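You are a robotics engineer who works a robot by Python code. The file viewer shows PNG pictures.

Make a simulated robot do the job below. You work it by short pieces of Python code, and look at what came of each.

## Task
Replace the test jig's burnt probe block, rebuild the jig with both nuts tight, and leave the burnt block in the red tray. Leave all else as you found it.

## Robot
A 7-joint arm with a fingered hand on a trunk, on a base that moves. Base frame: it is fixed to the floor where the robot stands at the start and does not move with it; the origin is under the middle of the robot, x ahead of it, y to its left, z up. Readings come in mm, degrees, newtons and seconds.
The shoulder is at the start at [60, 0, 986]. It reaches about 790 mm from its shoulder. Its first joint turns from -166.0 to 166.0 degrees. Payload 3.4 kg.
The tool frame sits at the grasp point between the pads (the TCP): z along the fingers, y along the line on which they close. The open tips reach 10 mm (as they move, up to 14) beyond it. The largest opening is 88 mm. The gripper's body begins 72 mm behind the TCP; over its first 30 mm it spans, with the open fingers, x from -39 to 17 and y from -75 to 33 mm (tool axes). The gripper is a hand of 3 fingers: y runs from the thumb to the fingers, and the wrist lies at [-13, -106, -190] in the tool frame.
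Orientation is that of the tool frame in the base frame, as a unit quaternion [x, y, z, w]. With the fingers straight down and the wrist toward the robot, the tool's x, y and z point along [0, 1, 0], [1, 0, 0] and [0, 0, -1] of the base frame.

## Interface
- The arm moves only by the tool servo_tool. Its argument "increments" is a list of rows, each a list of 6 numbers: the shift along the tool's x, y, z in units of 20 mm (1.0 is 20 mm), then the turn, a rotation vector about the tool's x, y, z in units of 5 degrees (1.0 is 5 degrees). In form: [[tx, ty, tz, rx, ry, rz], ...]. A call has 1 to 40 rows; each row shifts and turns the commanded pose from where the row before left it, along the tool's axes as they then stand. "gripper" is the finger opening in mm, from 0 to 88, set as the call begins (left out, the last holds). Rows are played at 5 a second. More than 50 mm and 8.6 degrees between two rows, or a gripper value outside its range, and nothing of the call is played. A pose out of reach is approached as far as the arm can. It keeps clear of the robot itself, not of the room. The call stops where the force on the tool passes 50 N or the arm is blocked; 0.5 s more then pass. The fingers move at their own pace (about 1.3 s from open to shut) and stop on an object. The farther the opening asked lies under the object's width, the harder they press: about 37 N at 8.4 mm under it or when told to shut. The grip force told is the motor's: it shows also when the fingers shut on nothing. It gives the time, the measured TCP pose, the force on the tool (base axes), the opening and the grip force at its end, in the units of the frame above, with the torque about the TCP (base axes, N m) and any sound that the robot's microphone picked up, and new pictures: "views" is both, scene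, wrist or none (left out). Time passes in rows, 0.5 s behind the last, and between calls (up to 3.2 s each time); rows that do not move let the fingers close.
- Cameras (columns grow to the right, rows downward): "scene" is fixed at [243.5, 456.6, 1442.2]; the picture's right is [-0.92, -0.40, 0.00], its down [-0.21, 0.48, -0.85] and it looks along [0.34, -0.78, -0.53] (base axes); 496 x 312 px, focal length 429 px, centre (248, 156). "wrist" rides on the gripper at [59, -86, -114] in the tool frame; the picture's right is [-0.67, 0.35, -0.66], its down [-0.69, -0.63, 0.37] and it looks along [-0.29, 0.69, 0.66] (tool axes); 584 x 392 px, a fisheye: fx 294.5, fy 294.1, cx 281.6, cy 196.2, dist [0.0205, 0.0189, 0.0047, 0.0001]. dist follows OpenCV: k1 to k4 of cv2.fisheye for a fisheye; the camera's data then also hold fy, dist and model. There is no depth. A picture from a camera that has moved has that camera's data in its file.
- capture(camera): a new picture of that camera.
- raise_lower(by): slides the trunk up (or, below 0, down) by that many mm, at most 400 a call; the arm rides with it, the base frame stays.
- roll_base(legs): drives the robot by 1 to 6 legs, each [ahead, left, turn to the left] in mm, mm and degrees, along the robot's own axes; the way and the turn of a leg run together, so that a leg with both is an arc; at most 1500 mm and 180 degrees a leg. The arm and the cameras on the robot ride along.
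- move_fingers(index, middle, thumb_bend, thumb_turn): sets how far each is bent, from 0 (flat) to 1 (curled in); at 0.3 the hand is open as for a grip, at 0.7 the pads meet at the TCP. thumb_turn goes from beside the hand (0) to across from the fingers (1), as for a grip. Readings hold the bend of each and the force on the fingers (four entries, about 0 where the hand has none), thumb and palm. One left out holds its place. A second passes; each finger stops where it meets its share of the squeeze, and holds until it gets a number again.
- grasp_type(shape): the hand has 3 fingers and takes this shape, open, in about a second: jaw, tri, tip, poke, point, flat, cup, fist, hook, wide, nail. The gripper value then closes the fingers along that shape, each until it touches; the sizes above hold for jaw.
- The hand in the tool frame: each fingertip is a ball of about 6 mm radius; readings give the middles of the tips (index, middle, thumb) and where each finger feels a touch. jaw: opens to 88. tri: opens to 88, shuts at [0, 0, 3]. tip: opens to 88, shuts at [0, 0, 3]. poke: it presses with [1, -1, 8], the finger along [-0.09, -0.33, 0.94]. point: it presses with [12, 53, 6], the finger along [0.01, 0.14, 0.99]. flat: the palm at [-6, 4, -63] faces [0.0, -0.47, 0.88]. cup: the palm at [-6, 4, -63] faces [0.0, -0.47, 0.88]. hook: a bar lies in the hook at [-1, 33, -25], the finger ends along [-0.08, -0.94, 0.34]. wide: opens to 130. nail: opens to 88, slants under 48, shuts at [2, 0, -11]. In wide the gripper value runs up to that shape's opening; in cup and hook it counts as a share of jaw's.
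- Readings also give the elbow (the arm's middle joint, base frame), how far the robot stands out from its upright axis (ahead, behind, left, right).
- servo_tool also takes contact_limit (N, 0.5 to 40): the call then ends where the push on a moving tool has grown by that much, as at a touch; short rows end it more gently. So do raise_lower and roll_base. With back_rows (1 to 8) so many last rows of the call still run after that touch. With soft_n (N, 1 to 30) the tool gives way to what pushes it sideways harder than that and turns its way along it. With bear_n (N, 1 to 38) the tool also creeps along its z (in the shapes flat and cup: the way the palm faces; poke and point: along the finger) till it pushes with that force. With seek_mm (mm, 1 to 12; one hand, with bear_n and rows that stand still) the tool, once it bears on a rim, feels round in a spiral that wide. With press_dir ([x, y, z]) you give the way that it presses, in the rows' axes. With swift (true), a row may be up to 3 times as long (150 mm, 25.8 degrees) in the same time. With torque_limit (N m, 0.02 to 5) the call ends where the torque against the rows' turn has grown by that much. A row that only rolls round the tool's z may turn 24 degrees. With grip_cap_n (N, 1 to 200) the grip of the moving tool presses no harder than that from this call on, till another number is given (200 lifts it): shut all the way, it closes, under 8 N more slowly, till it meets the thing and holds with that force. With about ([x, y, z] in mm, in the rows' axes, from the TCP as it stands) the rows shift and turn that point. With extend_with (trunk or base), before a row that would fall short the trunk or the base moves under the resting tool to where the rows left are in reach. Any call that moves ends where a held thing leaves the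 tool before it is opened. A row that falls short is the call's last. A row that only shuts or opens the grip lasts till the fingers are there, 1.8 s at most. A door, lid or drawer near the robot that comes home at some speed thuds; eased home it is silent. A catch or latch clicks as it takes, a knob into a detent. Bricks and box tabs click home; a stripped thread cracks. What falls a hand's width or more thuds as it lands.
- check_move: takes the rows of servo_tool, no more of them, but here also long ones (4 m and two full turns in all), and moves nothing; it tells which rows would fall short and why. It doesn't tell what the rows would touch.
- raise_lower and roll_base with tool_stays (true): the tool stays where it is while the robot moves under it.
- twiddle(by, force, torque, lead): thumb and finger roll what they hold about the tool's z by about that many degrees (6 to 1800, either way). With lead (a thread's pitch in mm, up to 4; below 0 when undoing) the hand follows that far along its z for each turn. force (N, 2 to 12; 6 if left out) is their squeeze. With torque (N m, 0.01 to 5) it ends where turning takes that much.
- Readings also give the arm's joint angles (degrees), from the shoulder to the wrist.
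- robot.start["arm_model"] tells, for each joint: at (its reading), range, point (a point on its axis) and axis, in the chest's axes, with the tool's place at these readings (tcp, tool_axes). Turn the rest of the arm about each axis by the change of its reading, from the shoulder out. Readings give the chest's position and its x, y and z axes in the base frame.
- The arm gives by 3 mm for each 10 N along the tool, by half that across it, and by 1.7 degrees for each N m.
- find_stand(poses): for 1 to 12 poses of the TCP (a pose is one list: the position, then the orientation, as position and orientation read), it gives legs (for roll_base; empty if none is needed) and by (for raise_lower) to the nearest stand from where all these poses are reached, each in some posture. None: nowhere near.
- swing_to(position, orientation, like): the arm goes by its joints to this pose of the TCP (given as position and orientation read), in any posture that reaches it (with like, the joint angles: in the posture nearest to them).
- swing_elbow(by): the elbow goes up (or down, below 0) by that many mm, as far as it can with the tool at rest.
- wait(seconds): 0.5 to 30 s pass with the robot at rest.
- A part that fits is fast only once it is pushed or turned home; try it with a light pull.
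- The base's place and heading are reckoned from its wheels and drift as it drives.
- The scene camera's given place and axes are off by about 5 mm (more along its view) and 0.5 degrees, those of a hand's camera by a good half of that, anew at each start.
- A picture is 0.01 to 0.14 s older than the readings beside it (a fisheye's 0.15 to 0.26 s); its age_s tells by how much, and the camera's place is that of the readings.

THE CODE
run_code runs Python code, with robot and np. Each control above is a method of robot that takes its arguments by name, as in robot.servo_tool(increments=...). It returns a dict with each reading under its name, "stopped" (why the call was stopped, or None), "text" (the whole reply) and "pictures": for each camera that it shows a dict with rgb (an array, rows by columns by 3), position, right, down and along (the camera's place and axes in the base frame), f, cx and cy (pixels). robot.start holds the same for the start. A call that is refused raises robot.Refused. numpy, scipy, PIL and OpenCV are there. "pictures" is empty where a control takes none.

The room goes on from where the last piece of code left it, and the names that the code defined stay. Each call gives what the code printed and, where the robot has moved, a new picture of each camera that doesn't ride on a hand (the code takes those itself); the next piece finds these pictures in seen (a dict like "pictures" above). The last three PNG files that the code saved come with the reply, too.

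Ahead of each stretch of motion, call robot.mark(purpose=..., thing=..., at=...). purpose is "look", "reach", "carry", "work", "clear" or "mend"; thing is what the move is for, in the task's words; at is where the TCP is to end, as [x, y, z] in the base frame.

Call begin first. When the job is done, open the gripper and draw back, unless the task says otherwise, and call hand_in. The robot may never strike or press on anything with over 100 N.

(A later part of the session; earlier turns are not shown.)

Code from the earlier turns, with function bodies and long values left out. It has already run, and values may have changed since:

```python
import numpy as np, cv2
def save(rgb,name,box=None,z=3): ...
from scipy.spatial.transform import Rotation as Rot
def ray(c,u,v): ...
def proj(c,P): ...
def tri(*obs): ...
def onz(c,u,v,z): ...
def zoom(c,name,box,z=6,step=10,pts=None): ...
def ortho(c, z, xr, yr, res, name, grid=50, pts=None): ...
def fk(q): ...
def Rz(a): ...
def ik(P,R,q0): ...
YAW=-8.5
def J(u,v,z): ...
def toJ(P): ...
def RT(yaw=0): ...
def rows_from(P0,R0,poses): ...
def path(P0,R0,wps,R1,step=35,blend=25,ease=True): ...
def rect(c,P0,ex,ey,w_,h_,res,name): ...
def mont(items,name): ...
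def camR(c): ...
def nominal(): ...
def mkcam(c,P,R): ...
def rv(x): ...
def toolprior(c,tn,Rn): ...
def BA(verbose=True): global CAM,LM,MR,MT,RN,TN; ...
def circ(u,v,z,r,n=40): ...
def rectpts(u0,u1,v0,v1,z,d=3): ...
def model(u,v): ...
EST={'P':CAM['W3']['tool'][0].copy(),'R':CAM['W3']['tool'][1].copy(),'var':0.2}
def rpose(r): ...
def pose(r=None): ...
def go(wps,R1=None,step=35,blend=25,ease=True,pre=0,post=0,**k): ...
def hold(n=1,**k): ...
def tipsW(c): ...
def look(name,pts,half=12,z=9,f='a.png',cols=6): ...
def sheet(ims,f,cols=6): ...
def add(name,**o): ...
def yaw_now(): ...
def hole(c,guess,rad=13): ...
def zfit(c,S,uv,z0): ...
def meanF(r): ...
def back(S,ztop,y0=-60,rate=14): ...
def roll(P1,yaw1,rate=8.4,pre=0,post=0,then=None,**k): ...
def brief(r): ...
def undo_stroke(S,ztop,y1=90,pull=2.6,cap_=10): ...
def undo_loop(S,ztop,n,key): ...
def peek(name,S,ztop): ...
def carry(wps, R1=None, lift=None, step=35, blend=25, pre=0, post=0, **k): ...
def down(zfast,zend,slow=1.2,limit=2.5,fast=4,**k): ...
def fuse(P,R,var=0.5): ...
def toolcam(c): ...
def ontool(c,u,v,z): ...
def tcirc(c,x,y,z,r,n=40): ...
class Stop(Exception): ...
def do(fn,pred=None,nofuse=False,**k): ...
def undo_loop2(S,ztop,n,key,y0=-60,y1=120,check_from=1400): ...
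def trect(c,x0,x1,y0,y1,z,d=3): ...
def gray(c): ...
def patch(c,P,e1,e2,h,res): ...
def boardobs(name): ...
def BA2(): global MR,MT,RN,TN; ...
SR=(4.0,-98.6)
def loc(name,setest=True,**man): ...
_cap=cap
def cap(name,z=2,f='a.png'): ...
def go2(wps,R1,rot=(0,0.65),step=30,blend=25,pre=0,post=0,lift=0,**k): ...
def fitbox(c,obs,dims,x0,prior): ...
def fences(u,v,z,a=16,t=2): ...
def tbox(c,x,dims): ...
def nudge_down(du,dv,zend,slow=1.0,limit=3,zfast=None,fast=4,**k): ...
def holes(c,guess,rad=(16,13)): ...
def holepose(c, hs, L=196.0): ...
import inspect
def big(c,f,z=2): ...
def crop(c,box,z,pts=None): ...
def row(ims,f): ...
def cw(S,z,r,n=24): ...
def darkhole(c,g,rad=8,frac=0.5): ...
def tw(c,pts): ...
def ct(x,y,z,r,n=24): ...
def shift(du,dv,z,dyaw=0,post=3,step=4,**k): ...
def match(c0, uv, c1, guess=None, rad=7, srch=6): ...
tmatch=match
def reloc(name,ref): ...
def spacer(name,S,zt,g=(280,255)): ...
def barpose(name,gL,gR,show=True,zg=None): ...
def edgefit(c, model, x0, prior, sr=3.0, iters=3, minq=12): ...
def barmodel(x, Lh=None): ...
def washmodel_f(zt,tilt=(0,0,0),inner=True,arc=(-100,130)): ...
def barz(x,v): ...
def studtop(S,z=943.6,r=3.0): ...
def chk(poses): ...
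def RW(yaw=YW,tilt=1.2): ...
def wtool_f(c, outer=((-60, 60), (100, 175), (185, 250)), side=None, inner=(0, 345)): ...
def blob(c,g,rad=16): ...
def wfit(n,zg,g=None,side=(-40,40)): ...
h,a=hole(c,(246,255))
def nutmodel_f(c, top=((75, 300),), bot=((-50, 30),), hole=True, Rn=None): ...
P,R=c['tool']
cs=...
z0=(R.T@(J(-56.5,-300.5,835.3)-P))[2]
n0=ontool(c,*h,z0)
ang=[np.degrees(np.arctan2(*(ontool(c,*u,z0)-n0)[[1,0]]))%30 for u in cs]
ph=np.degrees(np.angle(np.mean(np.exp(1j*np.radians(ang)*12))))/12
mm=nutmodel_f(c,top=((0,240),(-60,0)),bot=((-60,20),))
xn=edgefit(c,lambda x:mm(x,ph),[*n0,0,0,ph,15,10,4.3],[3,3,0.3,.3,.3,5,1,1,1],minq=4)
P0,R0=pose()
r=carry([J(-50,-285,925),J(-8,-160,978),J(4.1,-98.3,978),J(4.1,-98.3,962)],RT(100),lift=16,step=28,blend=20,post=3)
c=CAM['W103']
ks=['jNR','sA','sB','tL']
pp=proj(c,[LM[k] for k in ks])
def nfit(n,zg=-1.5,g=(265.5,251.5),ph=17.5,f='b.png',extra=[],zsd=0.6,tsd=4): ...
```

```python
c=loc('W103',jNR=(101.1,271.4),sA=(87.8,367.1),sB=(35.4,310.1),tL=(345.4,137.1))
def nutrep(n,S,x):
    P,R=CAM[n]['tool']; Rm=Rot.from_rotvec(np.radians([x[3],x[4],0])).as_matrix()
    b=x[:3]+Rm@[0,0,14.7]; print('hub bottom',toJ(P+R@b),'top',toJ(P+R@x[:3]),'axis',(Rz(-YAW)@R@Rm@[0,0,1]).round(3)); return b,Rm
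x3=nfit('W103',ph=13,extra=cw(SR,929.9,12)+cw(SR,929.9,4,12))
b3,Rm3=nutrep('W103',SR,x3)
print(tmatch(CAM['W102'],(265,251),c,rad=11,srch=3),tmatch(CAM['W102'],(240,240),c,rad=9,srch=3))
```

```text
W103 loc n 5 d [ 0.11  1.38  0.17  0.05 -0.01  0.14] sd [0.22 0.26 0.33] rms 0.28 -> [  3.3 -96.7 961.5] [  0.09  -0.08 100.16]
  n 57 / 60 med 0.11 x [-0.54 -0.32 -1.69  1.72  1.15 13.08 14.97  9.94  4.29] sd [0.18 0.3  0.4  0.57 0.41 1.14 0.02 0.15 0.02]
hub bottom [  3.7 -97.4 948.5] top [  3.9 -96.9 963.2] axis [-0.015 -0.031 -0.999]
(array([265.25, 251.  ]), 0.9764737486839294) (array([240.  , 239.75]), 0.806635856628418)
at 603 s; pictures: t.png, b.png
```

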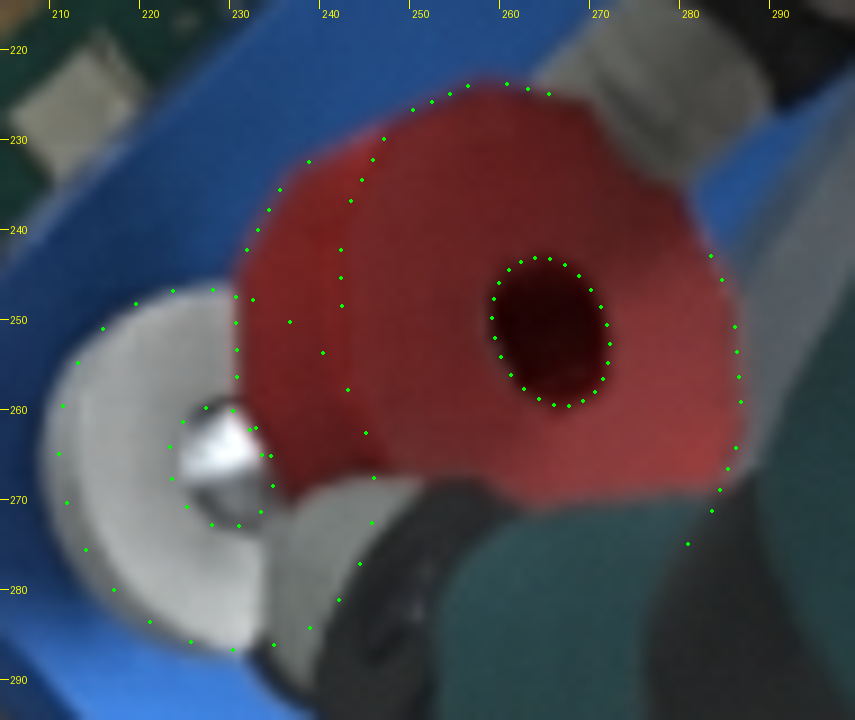

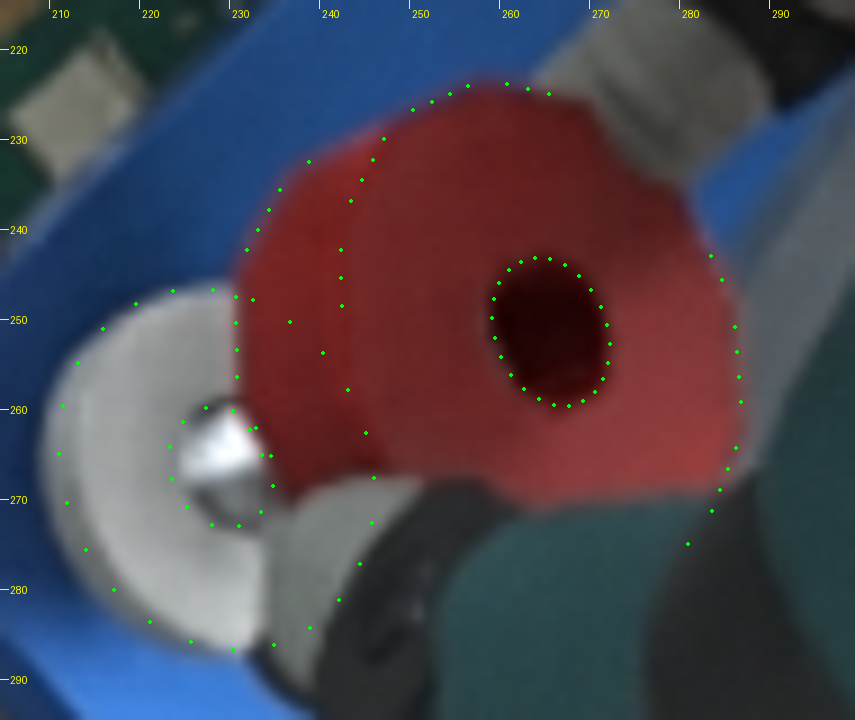

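```python
r=nudge_down(0.5,-0.9,946.6,slow=1.0,limit=3)
r=hold(2)
c=cap('W104'); c=reloc('W104','W103')
x=nfit('W104',ph=13,extra=cw(SR,929.9,12),zsd=1); nutrep('W104',SR,x);
```

```text
t 607.4 stop stopped in row 16: the force on the tool changed by as much as was asked; the commanded pose now lies on the row's line, as far along as the tool got | J [4.6, -97.1, 949.1] rot [0.1, -0.1, 100.1] F [0.1, -0.6, 0.7] T [0.0, 0.02, 0.01] w 24.3 gf 9.8 ff [8.2, 0.0] 9.3
    ['touch: [[0.7, 14.2, 2.9], -, [-1.1, -15.0, 2.5]]', "stopped in row 16: the force on the tool changed by as much as was asked; the commanded pose now lies on the row's line, as far along as the tool got"]
t 607.8 stop None | J [4.6, -97.1, 949.1] rot [0.1, -0.1, 100.1] F [1.1, -2.4, 1.2] T [0.01, -0.02, 0.04] w 24.3 gf 9.9 ff [8.0, 0.0] 9.2
    ['mean force: [0.38, -0.86, 1.74]', 'touch: [[1.1, 13.1, 2.2], -, [-0.3, -14.2, 2.1]]']
W104 tool [  4.  -98.  949.2] [  0.09  -0.1  100.14]
{'jNR': (np.float64(104.35), np.float64(267.15)), 'sA': (np.float64(91.3), np.float64(367.35)), 'sB': (np.float64(35.9), np.float64(307.6)), 'tL': (np.float64(354.9), np.float64(129.85))}
W104 loc n 5 d [-0.26 -0.48 -0.32 -0.01  0.   -0.07] sd [0.21 0.22 0.33] rms 0.27 -> [  3.8 -98.5 948.9] [  0.09  -0.08 100.07]
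  n 56 / 60 med 0.2 x [-0.52 -0.91 -2.42  0.89  1.44 13.5  14.97 10.08  4.28] sd [0.23 0.37 0.48 0.63 0.48 1.26 0.02 0.18 0.02]
hub bottom [  4.1 -99.6 936.6] top [  4.5 -99.3 951.3] axis [-0.022 -0.018 -1.   ]
at 608 s; pictures: scene, a.png, t.png, b.png
```

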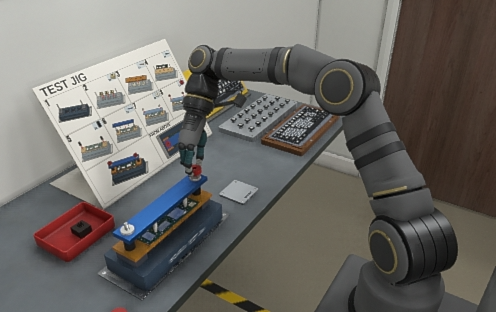

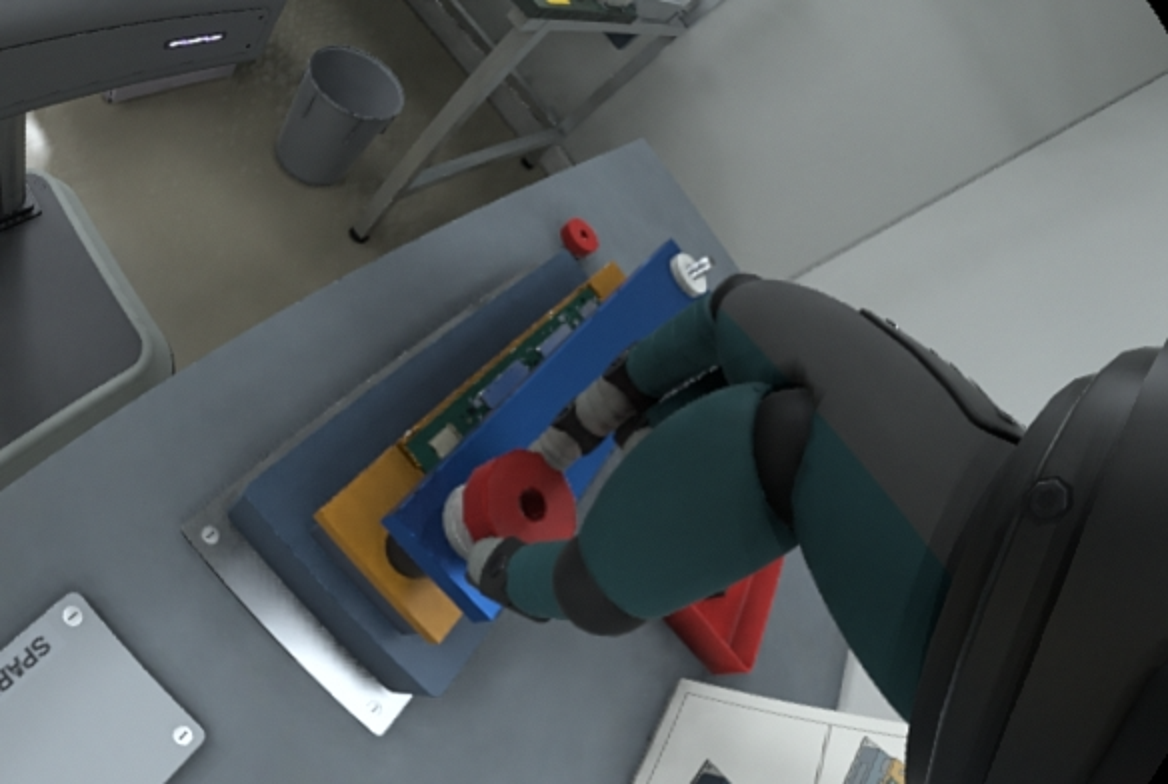

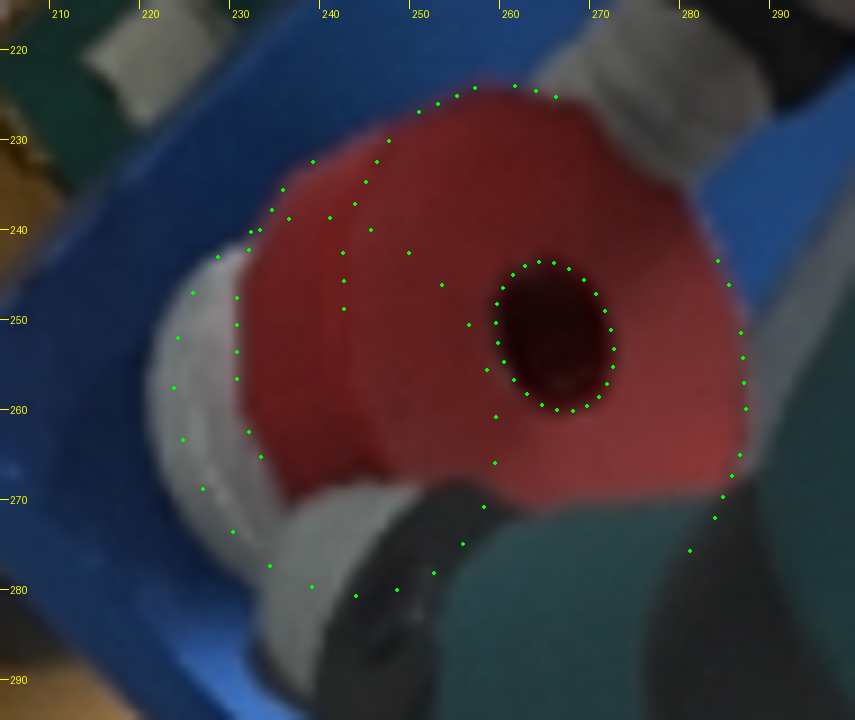

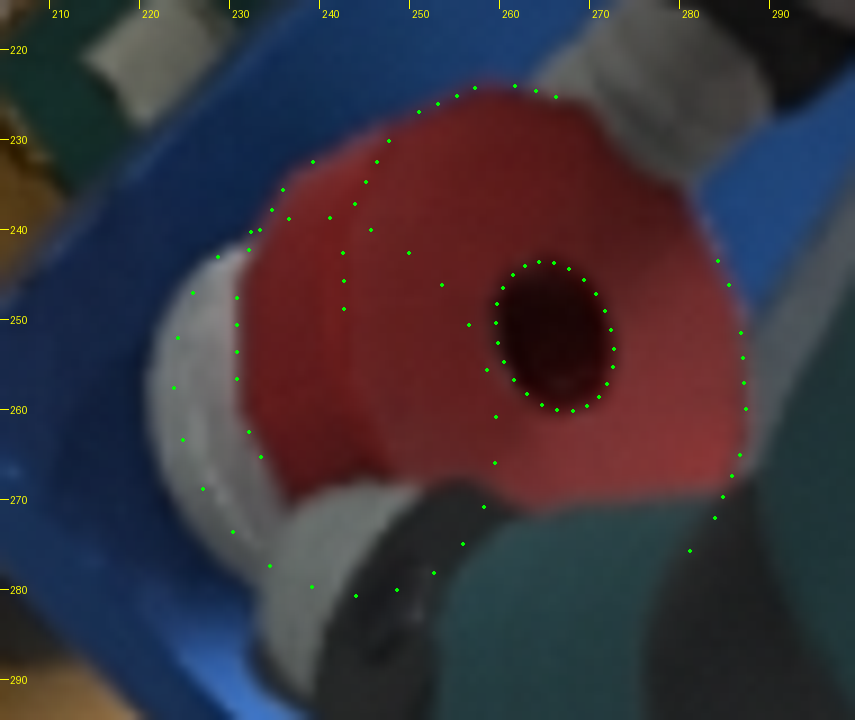

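```python
def stroke(S,yaw1,dz,off=(-0.3,-0.5),rate=8.4,pre=0,post=0,ease=True,**k):
    P0,R0=pose(); y0=yaw_now(); n=max(1,int(np.ceil(abs(yaw1-y0)/rate)))
    w=np.array([0.35,0.7]+[1]*max(n-2,0)+[0.7,0.35]) if ease else np.ones(n); fr=np.cumsum(w)/w.sum()
    tilt=Rot.from_matrix(R0@RT(y0).T).as_rotvec(); o=np.r_[off,0]
    e0=P0+R0@o-J(*S,P0[2]); e0[2]=0; ps=[]
    for f in fr:
        Rf=Rot.from_rotvec(tilt*(1-f)).as_matrix()@RT(y0+(yaw1-y0)*f); p=J(*S,P0[2]+dz*f)-Rf@o+e0*(1-f); p[2]=P0[2]+dz*f; ps.append((p,Rf))
    return do('servo_tool',pred=ps[-1],increments=[[0.]*6]*pre+rows_from(P0,R0,ps)+[[0.]*6]*post,**k)
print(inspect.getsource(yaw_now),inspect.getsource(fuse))
robot.mark(purpose='work',thing='right nut, screw down',at=[float(x) for x in J(*SR,943.2)])
r=stroke(SR,-80,0,bear_n=3,torque_limit=0.15,post=2)
print(r['text'])
c=cap('W105')
```

```text
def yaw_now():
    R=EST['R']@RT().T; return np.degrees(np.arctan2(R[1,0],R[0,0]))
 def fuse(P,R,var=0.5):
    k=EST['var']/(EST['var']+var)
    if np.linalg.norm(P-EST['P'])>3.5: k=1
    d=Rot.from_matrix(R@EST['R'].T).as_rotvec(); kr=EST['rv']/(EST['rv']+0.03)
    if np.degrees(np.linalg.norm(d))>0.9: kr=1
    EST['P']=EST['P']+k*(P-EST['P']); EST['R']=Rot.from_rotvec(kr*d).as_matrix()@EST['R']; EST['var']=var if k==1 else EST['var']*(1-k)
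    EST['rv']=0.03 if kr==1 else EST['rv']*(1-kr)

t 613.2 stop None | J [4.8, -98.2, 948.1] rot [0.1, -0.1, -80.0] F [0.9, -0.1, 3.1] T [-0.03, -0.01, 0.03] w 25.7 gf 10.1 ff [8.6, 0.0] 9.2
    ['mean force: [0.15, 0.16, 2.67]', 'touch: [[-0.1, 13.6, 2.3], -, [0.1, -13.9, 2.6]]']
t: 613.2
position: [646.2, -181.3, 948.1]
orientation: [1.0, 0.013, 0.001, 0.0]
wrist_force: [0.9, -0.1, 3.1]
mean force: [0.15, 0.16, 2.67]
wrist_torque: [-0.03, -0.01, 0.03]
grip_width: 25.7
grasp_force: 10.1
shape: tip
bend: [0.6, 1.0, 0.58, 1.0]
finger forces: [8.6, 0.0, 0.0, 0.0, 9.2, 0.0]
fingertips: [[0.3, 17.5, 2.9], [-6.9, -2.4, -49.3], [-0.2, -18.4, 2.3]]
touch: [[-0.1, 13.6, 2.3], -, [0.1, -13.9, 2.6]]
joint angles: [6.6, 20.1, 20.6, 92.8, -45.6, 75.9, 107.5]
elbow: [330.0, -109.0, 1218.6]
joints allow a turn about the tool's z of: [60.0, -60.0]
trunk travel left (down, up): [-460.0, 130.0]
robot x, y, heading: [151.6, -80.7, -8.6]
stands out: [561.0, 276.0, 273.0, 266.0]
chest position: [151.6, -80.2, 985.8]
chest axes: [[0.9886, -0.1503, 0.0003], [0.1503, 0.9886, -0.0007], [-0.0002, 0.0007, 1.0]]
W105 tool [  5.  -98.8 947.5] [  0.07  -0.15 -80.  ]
at 613 s; pictures: scene, a.png
```

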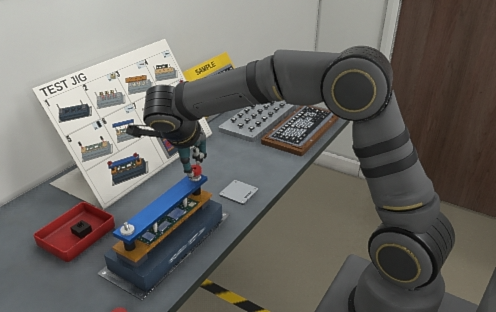

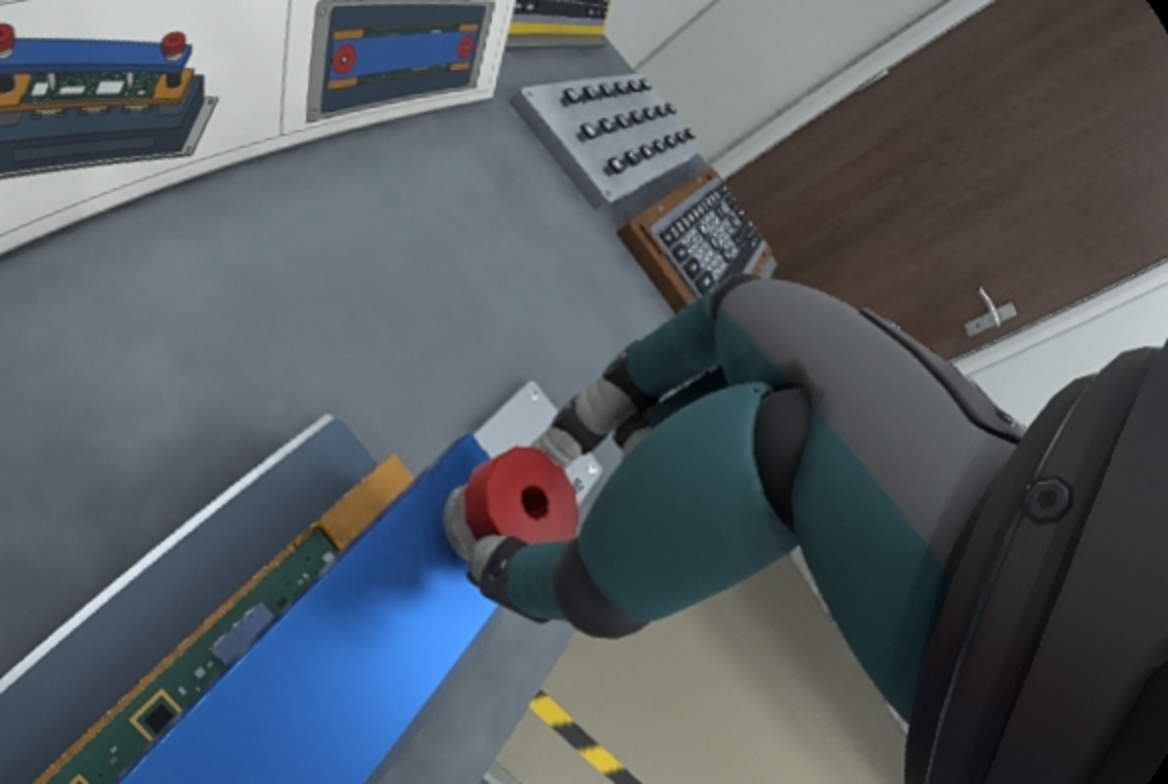

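```python
def nutz(n,S,zg,ph=None,f=None):
    # nut on its stud: height of the top from the bore's centre and outline, axis fixed on the stud
    cc=CAM[n]; uv,a=hole(cc,proj(cc,J(*S,zg))[0]); z,e=zfit(cc,S,uv,zg); return z,e,uv
r=stroke(SR,100,948.4-pose()[0][2],rate=15,pre=1,post=1,gripper=44)
c=cap('W106'); c=reloc('W106','W104')
print(nutz('W106',SR,950),nutz('W104',SR,950))
row([crop(CAM[n],(205,215,300,295),6,cw(SR,929.9,12)+cw(SR,925,12)) for n in('W104','W106')],'b.png')
```

```text
t 617.9 stop None | J [3.2, -97.1, 946.8] rot [0.1, 0.3, 100.2] F [-0.1, -0.3, -0.6] T [0.01, -0.03, 0.02] w 43.3 gf 0.0 ff [0.0, 0.0] 0.0
W106 tool [  3.4 -98.2 947.5] [  0.08   0.14 100.11]
{'jNR': (np.float64(106.1), np.float64(267.65)), 'sA': (np.float64(93.3), np.float64(368.35)), 'sB': (np.float64(37.4), np.float64(308.6)), 'tL': (np.float64(357.4), np.float64(128.85))}
W106 loc n 4 d [-0.46 -0.42 -1.02 -0.02  0.06 -0.17] sd [0.22 0.23 0.4 ] rms 0.18 -> [  3.  -98.7 946.5] [ 0.12  0.2  99.94]
(np.float64(949.4999999999959), np.float64(1.259982392314787), array([268.67117465, 252.06076121])) (np.float64(950.3499999999951), np.float64(0.9222109991779323), array([265.58398583, 251.59740865]))
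at 618 s; pictures: scene, a.png, t.png, b.png
```

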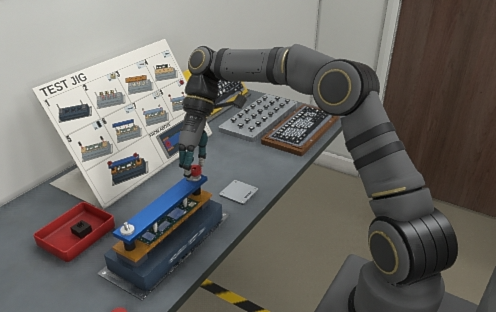

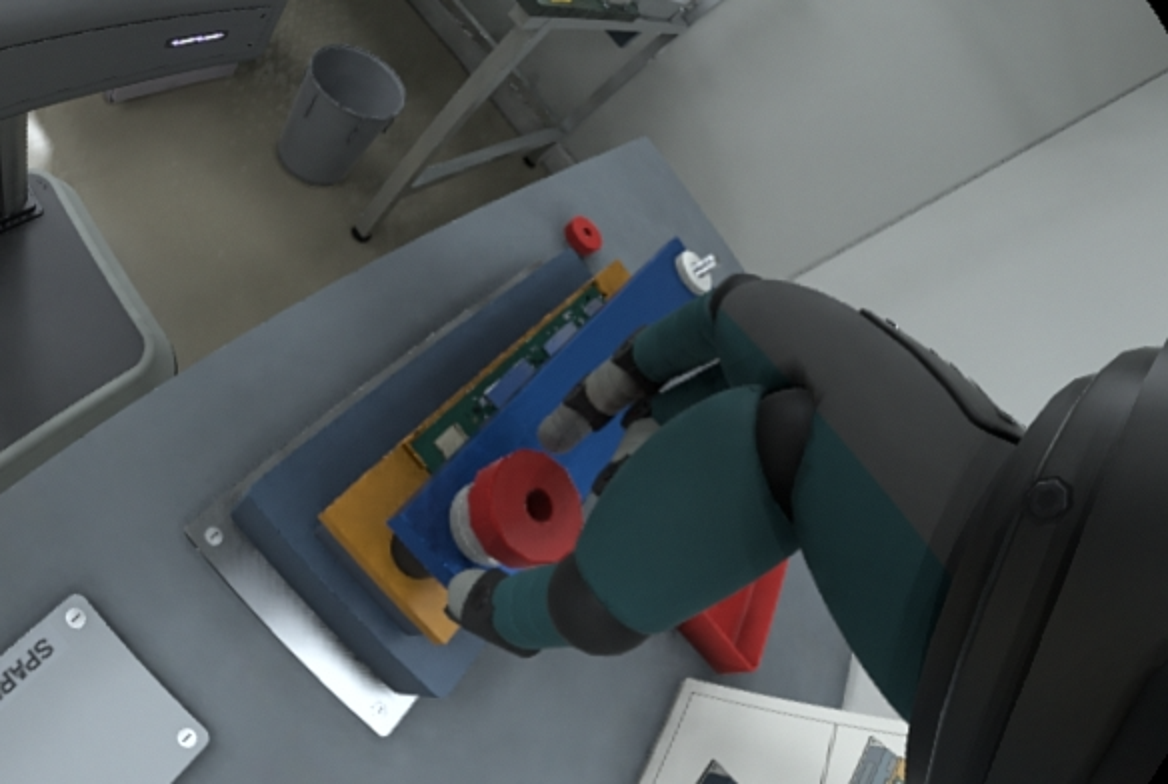

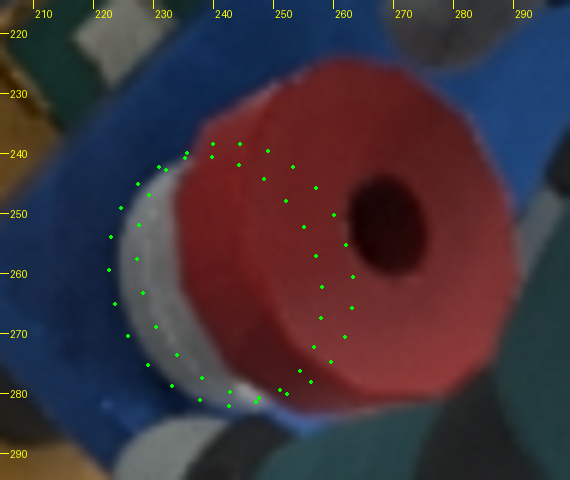

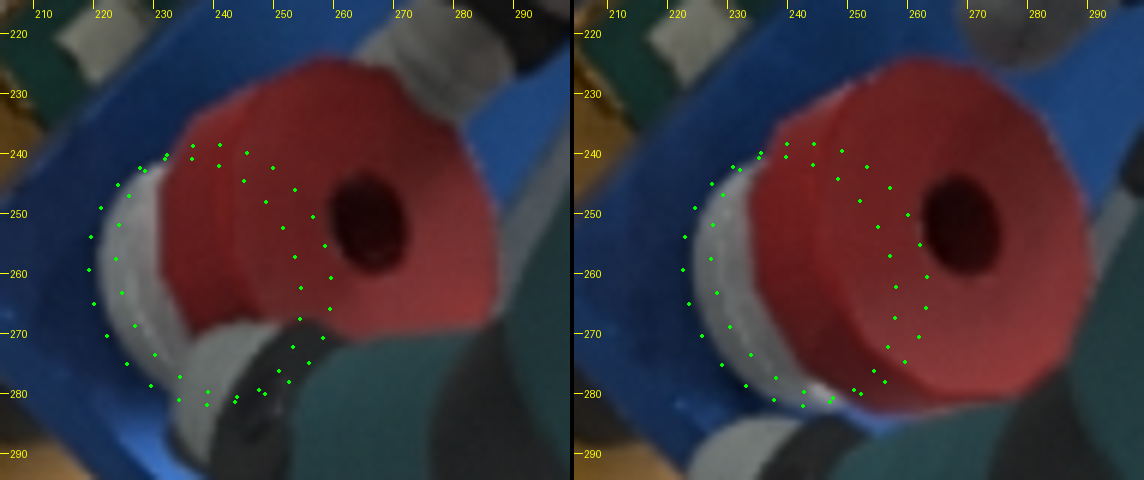

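```python
def stroke(S,yaw1,dz,off=(-0.3,-0.5),rate=8.4,pre=0,post=0,ease=True,z0=None,**k):
    P0,R0=pose(); y0=yaw_now(); n=max(1,int(np.ceil(abs(yaw1-y0)/rate)))
    w=np.array([0.35,0.7]+[1]*max(n-2,0)+[0.7,0.35]) if ease else np.ones(n); fr=np.cumsum(w)/w.sum()
    tilt=Rot.from_matrix(R0@RT(y0).T).as_rotvec(); o=np.r_[off,0]; zs=P0[2] if z0 is None else z0
    e0=P0+R0@o-J(*S,P0[2]); e0[2]=0; ps=[]
    if z0 is not None:
        p=P0-e0; p[2]=zs; e0=0*e0; ps=[(p,R0)]*max(pre,1); pre=0
    for f in fr:
        Rf=Rot.from_rotvec(tilt*(1-f)).as_matrix()@RT(y0+(yaw1-y0)*f); p=J(*S,zs)-Rf@o+e0*(1-f); p[2]=zs+dz*f; ps.append((p,Rf))
    return do('servo_tool',pred=ps[-1],increments=[[0.]*6]*pre+rows_from(P0,R0,ps)+[[0.]*6]*post,**k)
TT={'R':180}; ZT={'R':949.6}; HIST={'R':[(0,950.35),(180,949.5)]}
def cycle(key,S,y0,y1,ref,bear=False):
    zt=ZT[key]; d=(y0-y1)/360*1.25
    kw=dict(bear_n=2.5) if bear else {}
    r=stroke(S,y1,0 if bear else -d,z0=zt-1.9,pre=2,gripper=15,grip_cap_n=10,torque_limit=0.13,**kw)
    if r['stopped']: TT[key]+=y0-yaw_now(); return False
    TT[key]+=y0-y1; zt-=d
    r=stroke(S,y0,zt-1.3-pose()[0][2],rate=15,pre=1,post=1,gripper=44)
    _cap('Wn',2,'a.png'); c=reloc('Wn',ref); z,e,uv=nutz('Wn',S,zt); print('   turned',TT[key],'ztop',round(z,2),'err',round(e,2),'pred',round(zt,2))
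    HIST[key].append((TT[key],round(float(z),2))); ZT[key]=0.6*zt+0.4*z
    return abs(z-zt)<1.0 and e<2.5
ok=cycle('R',SR,100,-80,'W106',bear=True)
if ok: ok=cycle('R',SR,100,-80,'W106')
print(ok,HIST)
```

```text
t 623.7 stop None | J [5.3, -99.1, 946.3] rot [0.1, -0.3, -79.9] F [2.8, -0.7, 2.8] T [-0.01, -0.01, 0.04] w 22.8 gf 10.2 ff [9.4, 0.1] 9.5
    ['touch: [[0.9, 14.7, 2.2], -, [0.0, -14.2, 3.3]]']
t 629.1 stop None | J [4.1, -97.6, 946.7] rot [0.2, -0.2, 100.1] F [0.1, -0.5, 0.3] T [-0.03, -0.01, -0.01] w 42.8 gf 0.1 ff [0.0, 0.0] 0.0
Wn tool [   2.7 -101.3  945.4] [  0.11  -0.15 100.07]
{'jNR': (np.float64(105.85), np.float64(269.9)), 'sA': (np.float64(95.05), np.float64(371.35)), 'sB': (np.float64(37.65), np.float64(311.85)), 'tL': (np.float64(355.4), np.float64(127.1))}
Wn loc n 4 d [ 0.04  2.57  0.35  0.09  0.08 -1.02] sd [0.23 0.26 0.43] rms 0.29 -> [  2.3 -98.8 945.8] [ 0.24 -0.17 99.05]
   turned 360 ztop 948.77 err 1.08 pred 948.98
t 635.5 stop None | J [5.0, -99.6, 946.3] rot [-0.2, 0.0, -79.0] F [-0.4, 0.1, -0.2] T [-0.02, -0.02, 0.02] w 23.9 gf 10.3 ff [7.9, 0.1] 9.1
    ['touch: [[0.1, 13.7, 2.7], -, [-0.2, -13.4, 1.8]]']
t 640.5 stop None | J [2.9, -99.2, 949.7] rot [-0.1, -0.1, 100.1] F [0.7, -0.7, -0.8] T [0.0, 0.01, 0.0] w 43.5 gf 0.0 ff [0.1, 0.0] 0.0
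Wn tool [  3.4 -98.7 947.6] [ -0.05  -0.1  100.05]
{'jNR': (np.float64(105.6), np.float64(266.4)), 'sA': (np.float64(92.3), np.float64(366.35)), 'sB': (np.float64(37.15), np.float64(306.6)), 'tL': (np.float64(355.9), np.float64(129.85))}
Wn loc n 5 d [-0.13 -0.7   0.72 -0.01 -0.03  0.04] sd [0.2  0.22 0.34] rms 0.21 -> [  3.4 -99.4 948.3] [ -0.08  -0.11 100.09]
   turned 540 ztop 948.42 err 1.36 pred 948.27
True {'R': [(0, 950.35), (180, 949.5), (360, 948.77), (540, 948.42)]}
at 641 s; pictures: scene, a.png
```

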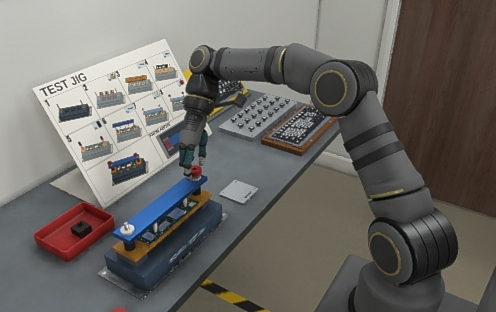

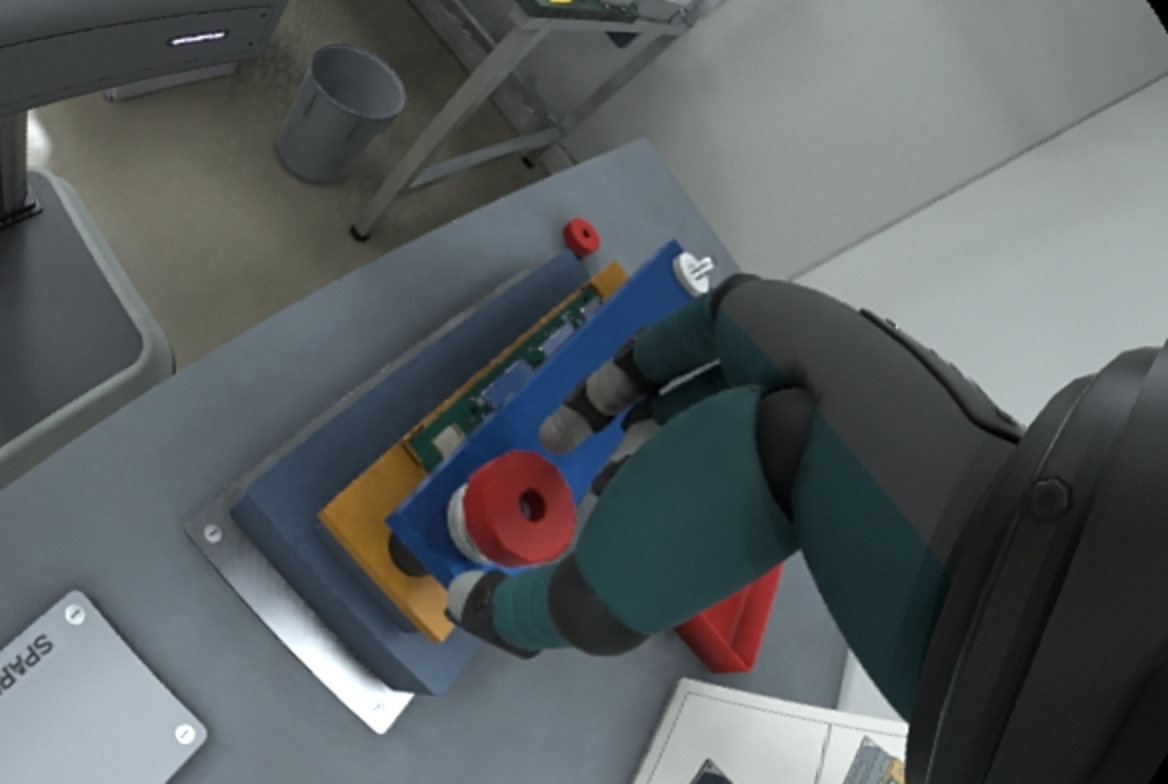

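```python
def cycle(key,S,y0,y1,ref,bear=False,tl=0.13):
    zt=ZT[key]; d=(y0-y1)/360*1.25
    kw=dict(bear_n=2.5) if bear else {}
    r=stroke(S,y1,0 if bear else -d,z0=zt-1.9,pre=2,gripper=15,grip_cap_n=10,torque_limit=tl,**kw)
    if r['stopped']: TT[key]+=y0-yaw_now(); return False
    TT[key]+=y0-y1; zt-=d
    r=stroke(S,y0,zt-1.7-pose()[0][2],rate=15,pre=1,post=2,gripper=44)
    _cap('Wn',2,'a.png'); c=reloc('Wn',ref); z,e,uv=nutz('Wn',S,zt); print('   turned',TT[key],'ztop',round(z,2),'err',round(e,2),'pred',round(zt,2))
    HIST[key].append((TT[key],round(float(z),2))); ZT[key]=0.6*zt+0.4*z
    return abs(z-zt)<1.0 and e<2.5
for i in range(4):
    ok=cycle('R',SR,100,-80,'W106')
    if not ok: break
print(ok,HIST)
crop(CAM['Wn'],(205,215,300,295),9,cw(SR,929.9,12)).save('b.png')
```

```text
t 646.2 stop None | J [3.1, -98.9, 946.2] rot [0.2, -0.2, -79.8] F [2.4, -0.9, -0.3] T [-0.01, -0.03, 0.03] w 23.3 gf 10.0 ff [9.1, 0.0] 8.0
    ['touch: [[0.0, 14.3, 3.1], -, [1.3, -13.9, 2.7]]']
t 650.8 stop None | J [3.3, -98.0, 946.0] rot [-0.0, -0.2, 99.8] F [-0.6, 0.3, -0.1] T [-0.03, -0.02, 0.01] w 43.7 gf 0.2 ff [0.0, 0.1] 0.0
    ['mean force: [-0.16, -0.33, -0.02]']
Wn tool [  3.6 -98.4 946.1] [ 0.02 -0.07 99.92]
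{'jNR': (np.float64(104.6), np.float64(268.15)), 'sA': (np.float64(93.05), np.float64(369.6)), 'sB': (np.float64(36.15), np.float64(310.1)), 'tL': (np.float64(355.9), np.float64(126.85))}
Wn loc n 4 d [-0.11  0.16 -0.37  0.02  0.07 -0.58] sd [0.22 0.23 0.4 ] rms 0.24 -> [  3.5 -98.2 945.8] [ 0.09 -0.03 99.34]
   turned 720 ztop 947.5 err 1.29 pred 947.7
t 657.1 stop None | J [4.4, -98.3, 945.8] rot [0.3, -0.1, -79.4] F [2.9, -1.0, 0.3] T [0.0, -0.03, 0.01] w 21.8 gf 9.7 ff [9.3, 0.0] 8.7
    ['touch: [[0.4, 13.8, 3.0], -, [0.6, -14.1, 2.6]]']
t 661.6 stop None | J [2.3, -97.9, 945.6] rot [0.2, -0.0, 100.3] F [-0.2, -0.5, -0.3] T [-0.03, 0.01, 0.03] w 43.6 gf 0.0 ff [0.1, 0.0] 0.0
    ['mean force: [-0.37, -0.32, 0.87]']
Wn tool [  3.2 -98.4 945.4] [  0.05  -0.05 100.08]
{'jNR': (np.float64(105.85), np.float64(269.4)), 'sA': (np.float64(94.8), np.float64(370.85)), 'sB': (np.float64(37.65), np.float64(311.85)), 'tL': (np.float64(355.9), np.float64(127.6))}
Wn loc n 4 d [-0.88  0.09  0.48  0.05  0.08 -0.89] sd [0.22 0.23 0.41] rms 0.24 -> [  2.3 -98.5 945.9] [ 0.15 -0.03 99.19]
   turned 900 ztop 947.0 err 1.23 pred 947.0
t 667.7 stop None | J [4.0, -98.8, 944.5] rot [0.2, -0.3, -78.6] F [-1.1, 0.6, 0.8] T [0.03, -0.01, 0.07] w 24.0 gf 10.3 ff [8.7, 0.1] 10.1
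    ['touch: [[0.4, 13.1, 3.7], -, [0.8, -14.9, 1.7]]']
t 672.8 stop None | J [4.0, -98.9, 946.5] rot [0.0, 0.0, 99.9] F [1.4, -0.4, 0.1] T [0.0, -0.01, -0.03] w 43.8 gf 0.1 ff [0.0, 0.0] 0.0
    ['mean force: [-0.11, -0.11, 0.35]']
Wn tool [  3.7 -98.5 945.2] [ 0.07 -0.   99.9 ]
{'jNR': (np.float64(106.35), np.float64(265.9)), 'sA': (np.float64(93.55), np.float64(366.85)), 'sB': (np.float64(37.4), np.float64(306.85)), 'tL': (np.float64(357.65), np.float64(127.6))}
Wn loc n 4 d [-0.13 -1.27  0.08 -0.02  0.03 -0.06] sd [0.2  0.23 0.37] rms 0.09 -> [  3.7 -99.8 945.3] [ 0.08  0.03 99.83]
   turned 1080 ztop 946.02 err 1.26 pred 946.37
t 678.5 stop None | J [4.2, -99.3, 944.3] rot [-0.2, 0.0, -79.9] F [1.5, -2.0, -0.2] T [-0.05, 0.0, 0.04] w 22.8 gf 10.0 ff [10.1, 0.0] 8.0
    ['touch: [[1.2, 14.7, 3.9], -, [1.2, -14.2, 2.5]]']
t 683.0 stop None | J [3.5, -98.0, 943.9] rot [-0.2, 0.2, 99.9] F [-0.3, 0.0, 0.2] T [0.03, 0.0, 0.03] w 44.7 gf 0.1 ff [0.0, 0.0] 0.1
    ['mean force: [-0.21, -0.14, 0.41]']
Wn tool [  3.3 -98.1 944.1] [-0.03  0.07 99.99]
{'jNR': (np.float64(105.85), np.float64(268.65)), 'sA': (np.float64(95.8), np.float64(370.6)), 'sB': (np.float64(37.65), np.float64(311.85)), 'tL': (np.float64(356.65), np.float64(123.85))}
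Wn loc n 4 d [-0.28 -0.49 -0.24 -0.01  0.08 -1.37] sd [0.23 0.23 0.4 ] rms 0.27 -> [  3.1 -98.7 943.9] [ 0.03  0.13 98.62]
   turned 1260 ztop 945.21 err 1.29 pred 945.61
True {'R': [(0, 950.35), (180, 949.5), (360, 948.77), (540, 948.42), (720, 947.5), (900, 947.0), (1080, 946.02), (1260, 945.21)]}
at 683 s; pictures: scene, a.png, t.png, b.png
```

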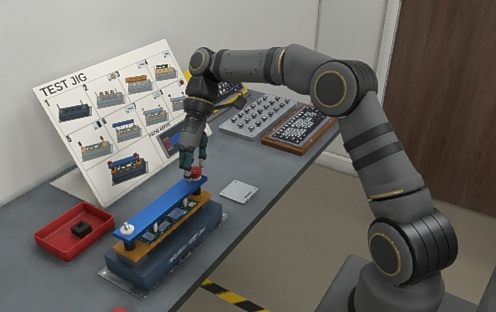

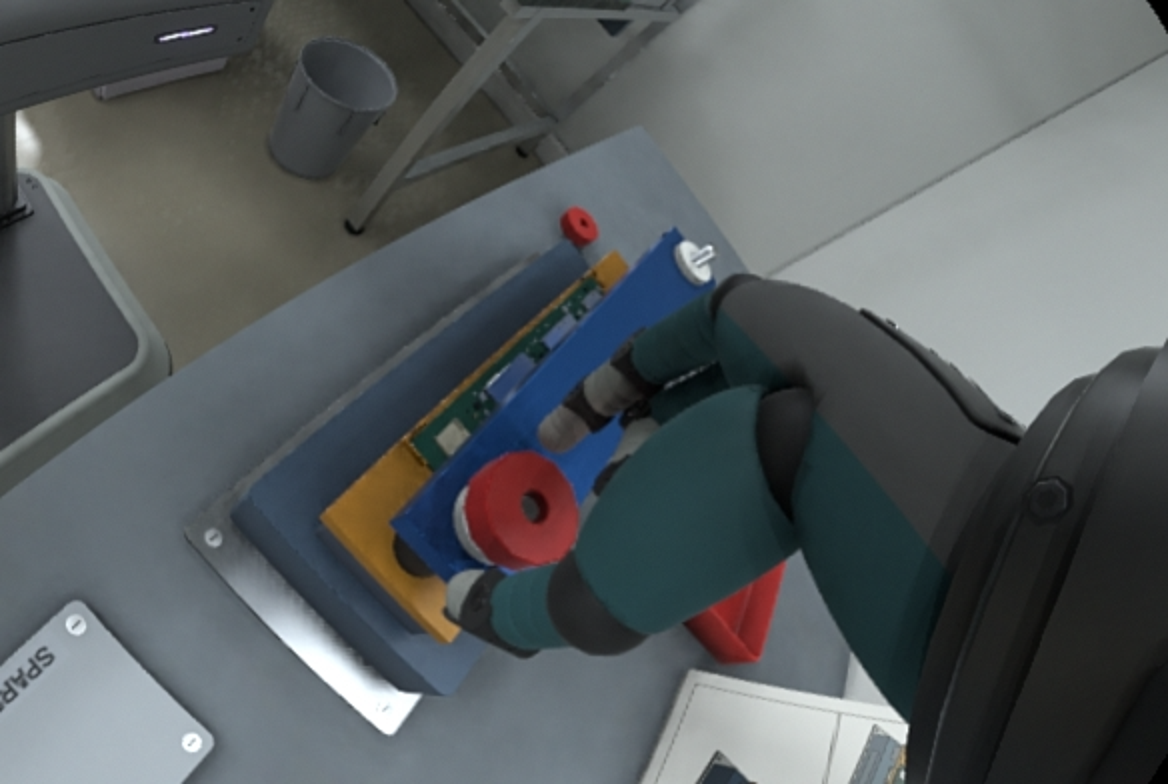

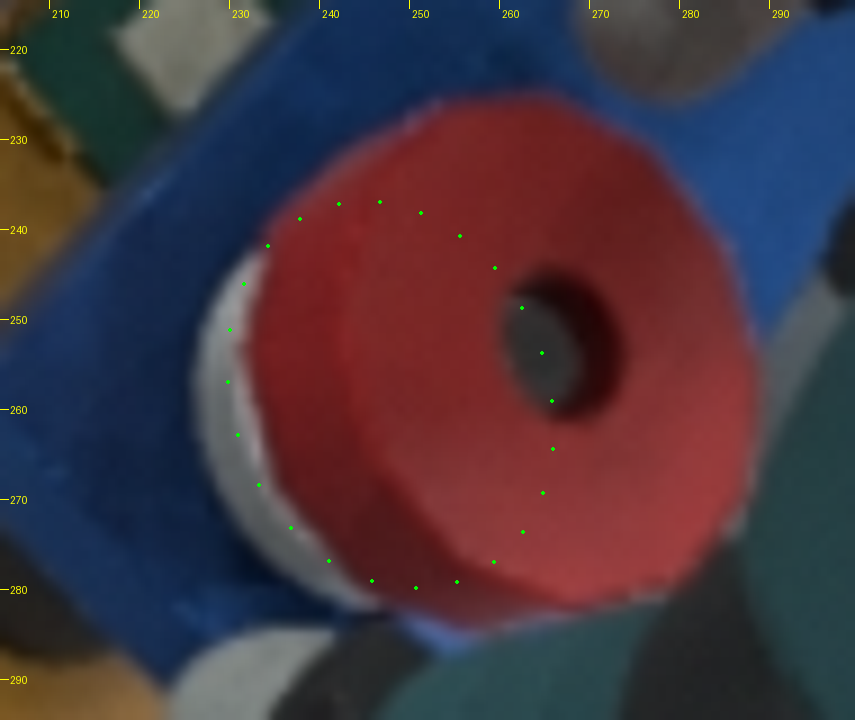

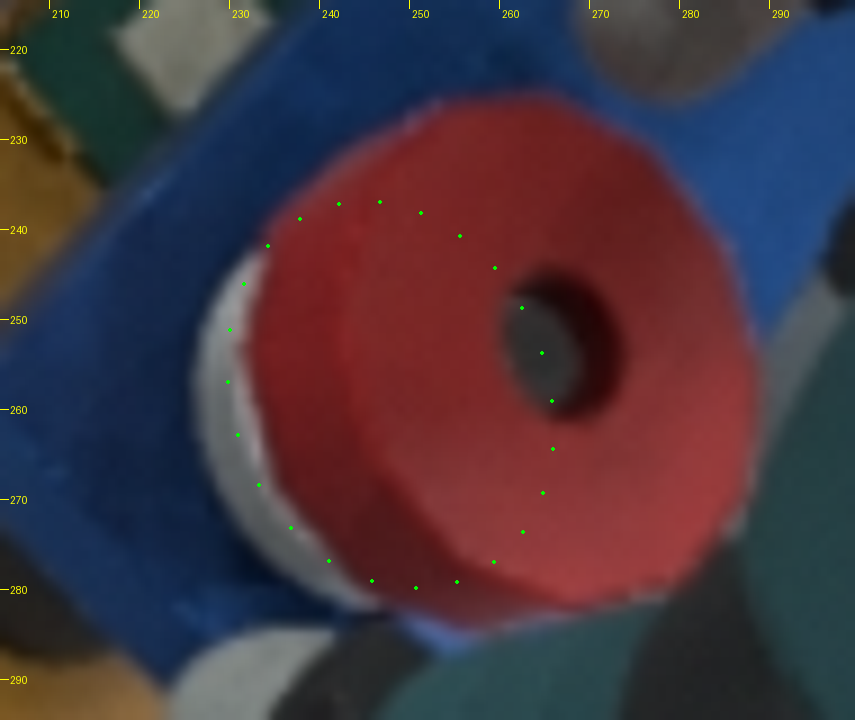

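```python
_cap('Wn',2,'a.png'); c=reloc('Wn','W106'); print(nutz('Wn',SR,945.5))
ZT['R']=945.6
r=stroke(SR,-80,-0.62,z0=ZT['R']-1.9,pre=2,rate=5.2,gripper=15,grip_cap_n=12,torque_limit=0.13)
print(yaw_now(),r['wrist_torque'],r['stopped'],r.get('sound'))
```

```text
Wn tool [  3.3 -98.7 944. ] [ -0.01   0.16 100.05]
{'jNR': (np.float64(105.85), np.float64(268.65)), 'sA': (np.float64(95.8), np.float64(370.6)), 'sB': (np.float64(37.65), np.float64(311.85)), 'tL': (np.float64(356.65), np.float64(123.85))}
Wn loc n 4 d [-0.04  0.15 -0.12  0.01  0.07 -1.42] sd [0.22 0.23 0.4 ] rms 0.25 -> [  3.2 -98.6 943.9] [ 0.07  0.2  98.63]
(np.float64(945.3499999999956), np.float64(1.415789055089716), array([266.49969158, 252.76916637]))
t 691.9 stop None | J [3.5, -97.1, 943.9] rot [-0.1, -0.3, -78.6] F [3.7, -1.7, -0.2] T [-0.02, 0.03, 0.03] w 25.2 gf 11.8 ff [11.3, 0.0] 9.4
    ['touch: [[0.8, 14.6, 2.2], -, [1.4, -12.7, 1.8]]']
-78.63596467513548 [-0.02, 0.03, 0.03] None None
at 692 s; pictures: scene, a.png
```

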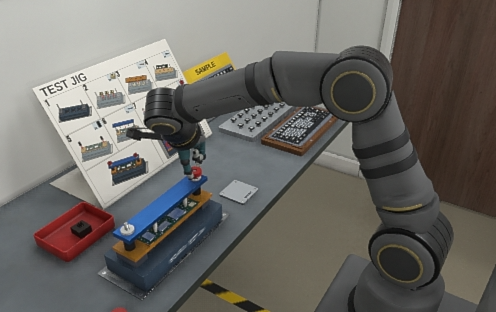

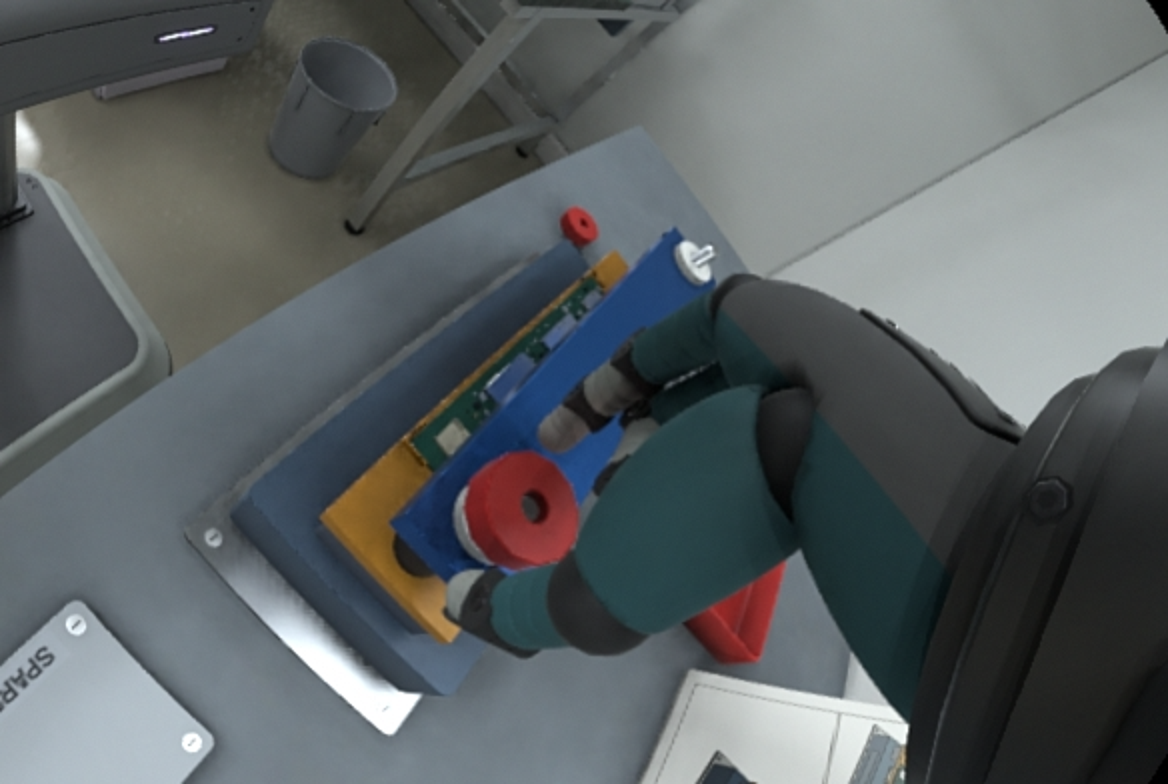

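```python
TT['R']+=179; ZT['R']-=0.62
r=stroke(SR,100,ZT['R']-1.7-pose()[0][2],rate=15,pre=1,gripper=44)
P_,R_=pose()
_cap('W107',2,'b.png'); EST['P'],EST['R']=P_,R_
r=stroke(SR,-80,-0.55,z0=ZT['R']-1.9,pre=2,rate=5.2,gripper=15,grip_cap_n=12,torque_limit=0.13)
print(yaw_now(),r['wrist_torque'],r['stopped'],r.get('sound'))
c=cap('W108')
```

```text
t 696.5 stop None | J [2.4, -96.7, 944.3] rot [0.4, -0.3, 99.5] F [-0.9, 0.4, -0.6] T [0.03, 0.03, 0.02] w 44.1 gf 0.0 ff [0.0, 0.0] 0.0
W107 tool [  3.1 -97.9 943.7] [ 0.27 -0.19 99.72]
t 701.8 stop stopped in row 16: the torque grew by the amount asked; the commanded pose is now the measured one | J [3.2, -96.8, 944.2] rot [0.3, 0.1, 41.0] F [2.0, -1.9, 0.1] T [0.01, 0.01, 0.11] w 23.0 gf 12.3 ff [11.4, 0.1] 11.3
    ['touch: [[-0.1, 14.2, 2.6], -, [0.1, -14.4, 2.2]]', 'stopped in row 16: the torque grew by the amount asked; the commanded pose is now the measured one']
41.01386604946615 [0.01, 0.01, 0.11] stopped in row 16: the torque grew by the amount asked; the commanded pose is now the measured one None
W108 tool [  2.9 -97.3 943.8] [ 0.27  0.06 41.06]
at 702 s; pictures: scene, b.png, a.png
```

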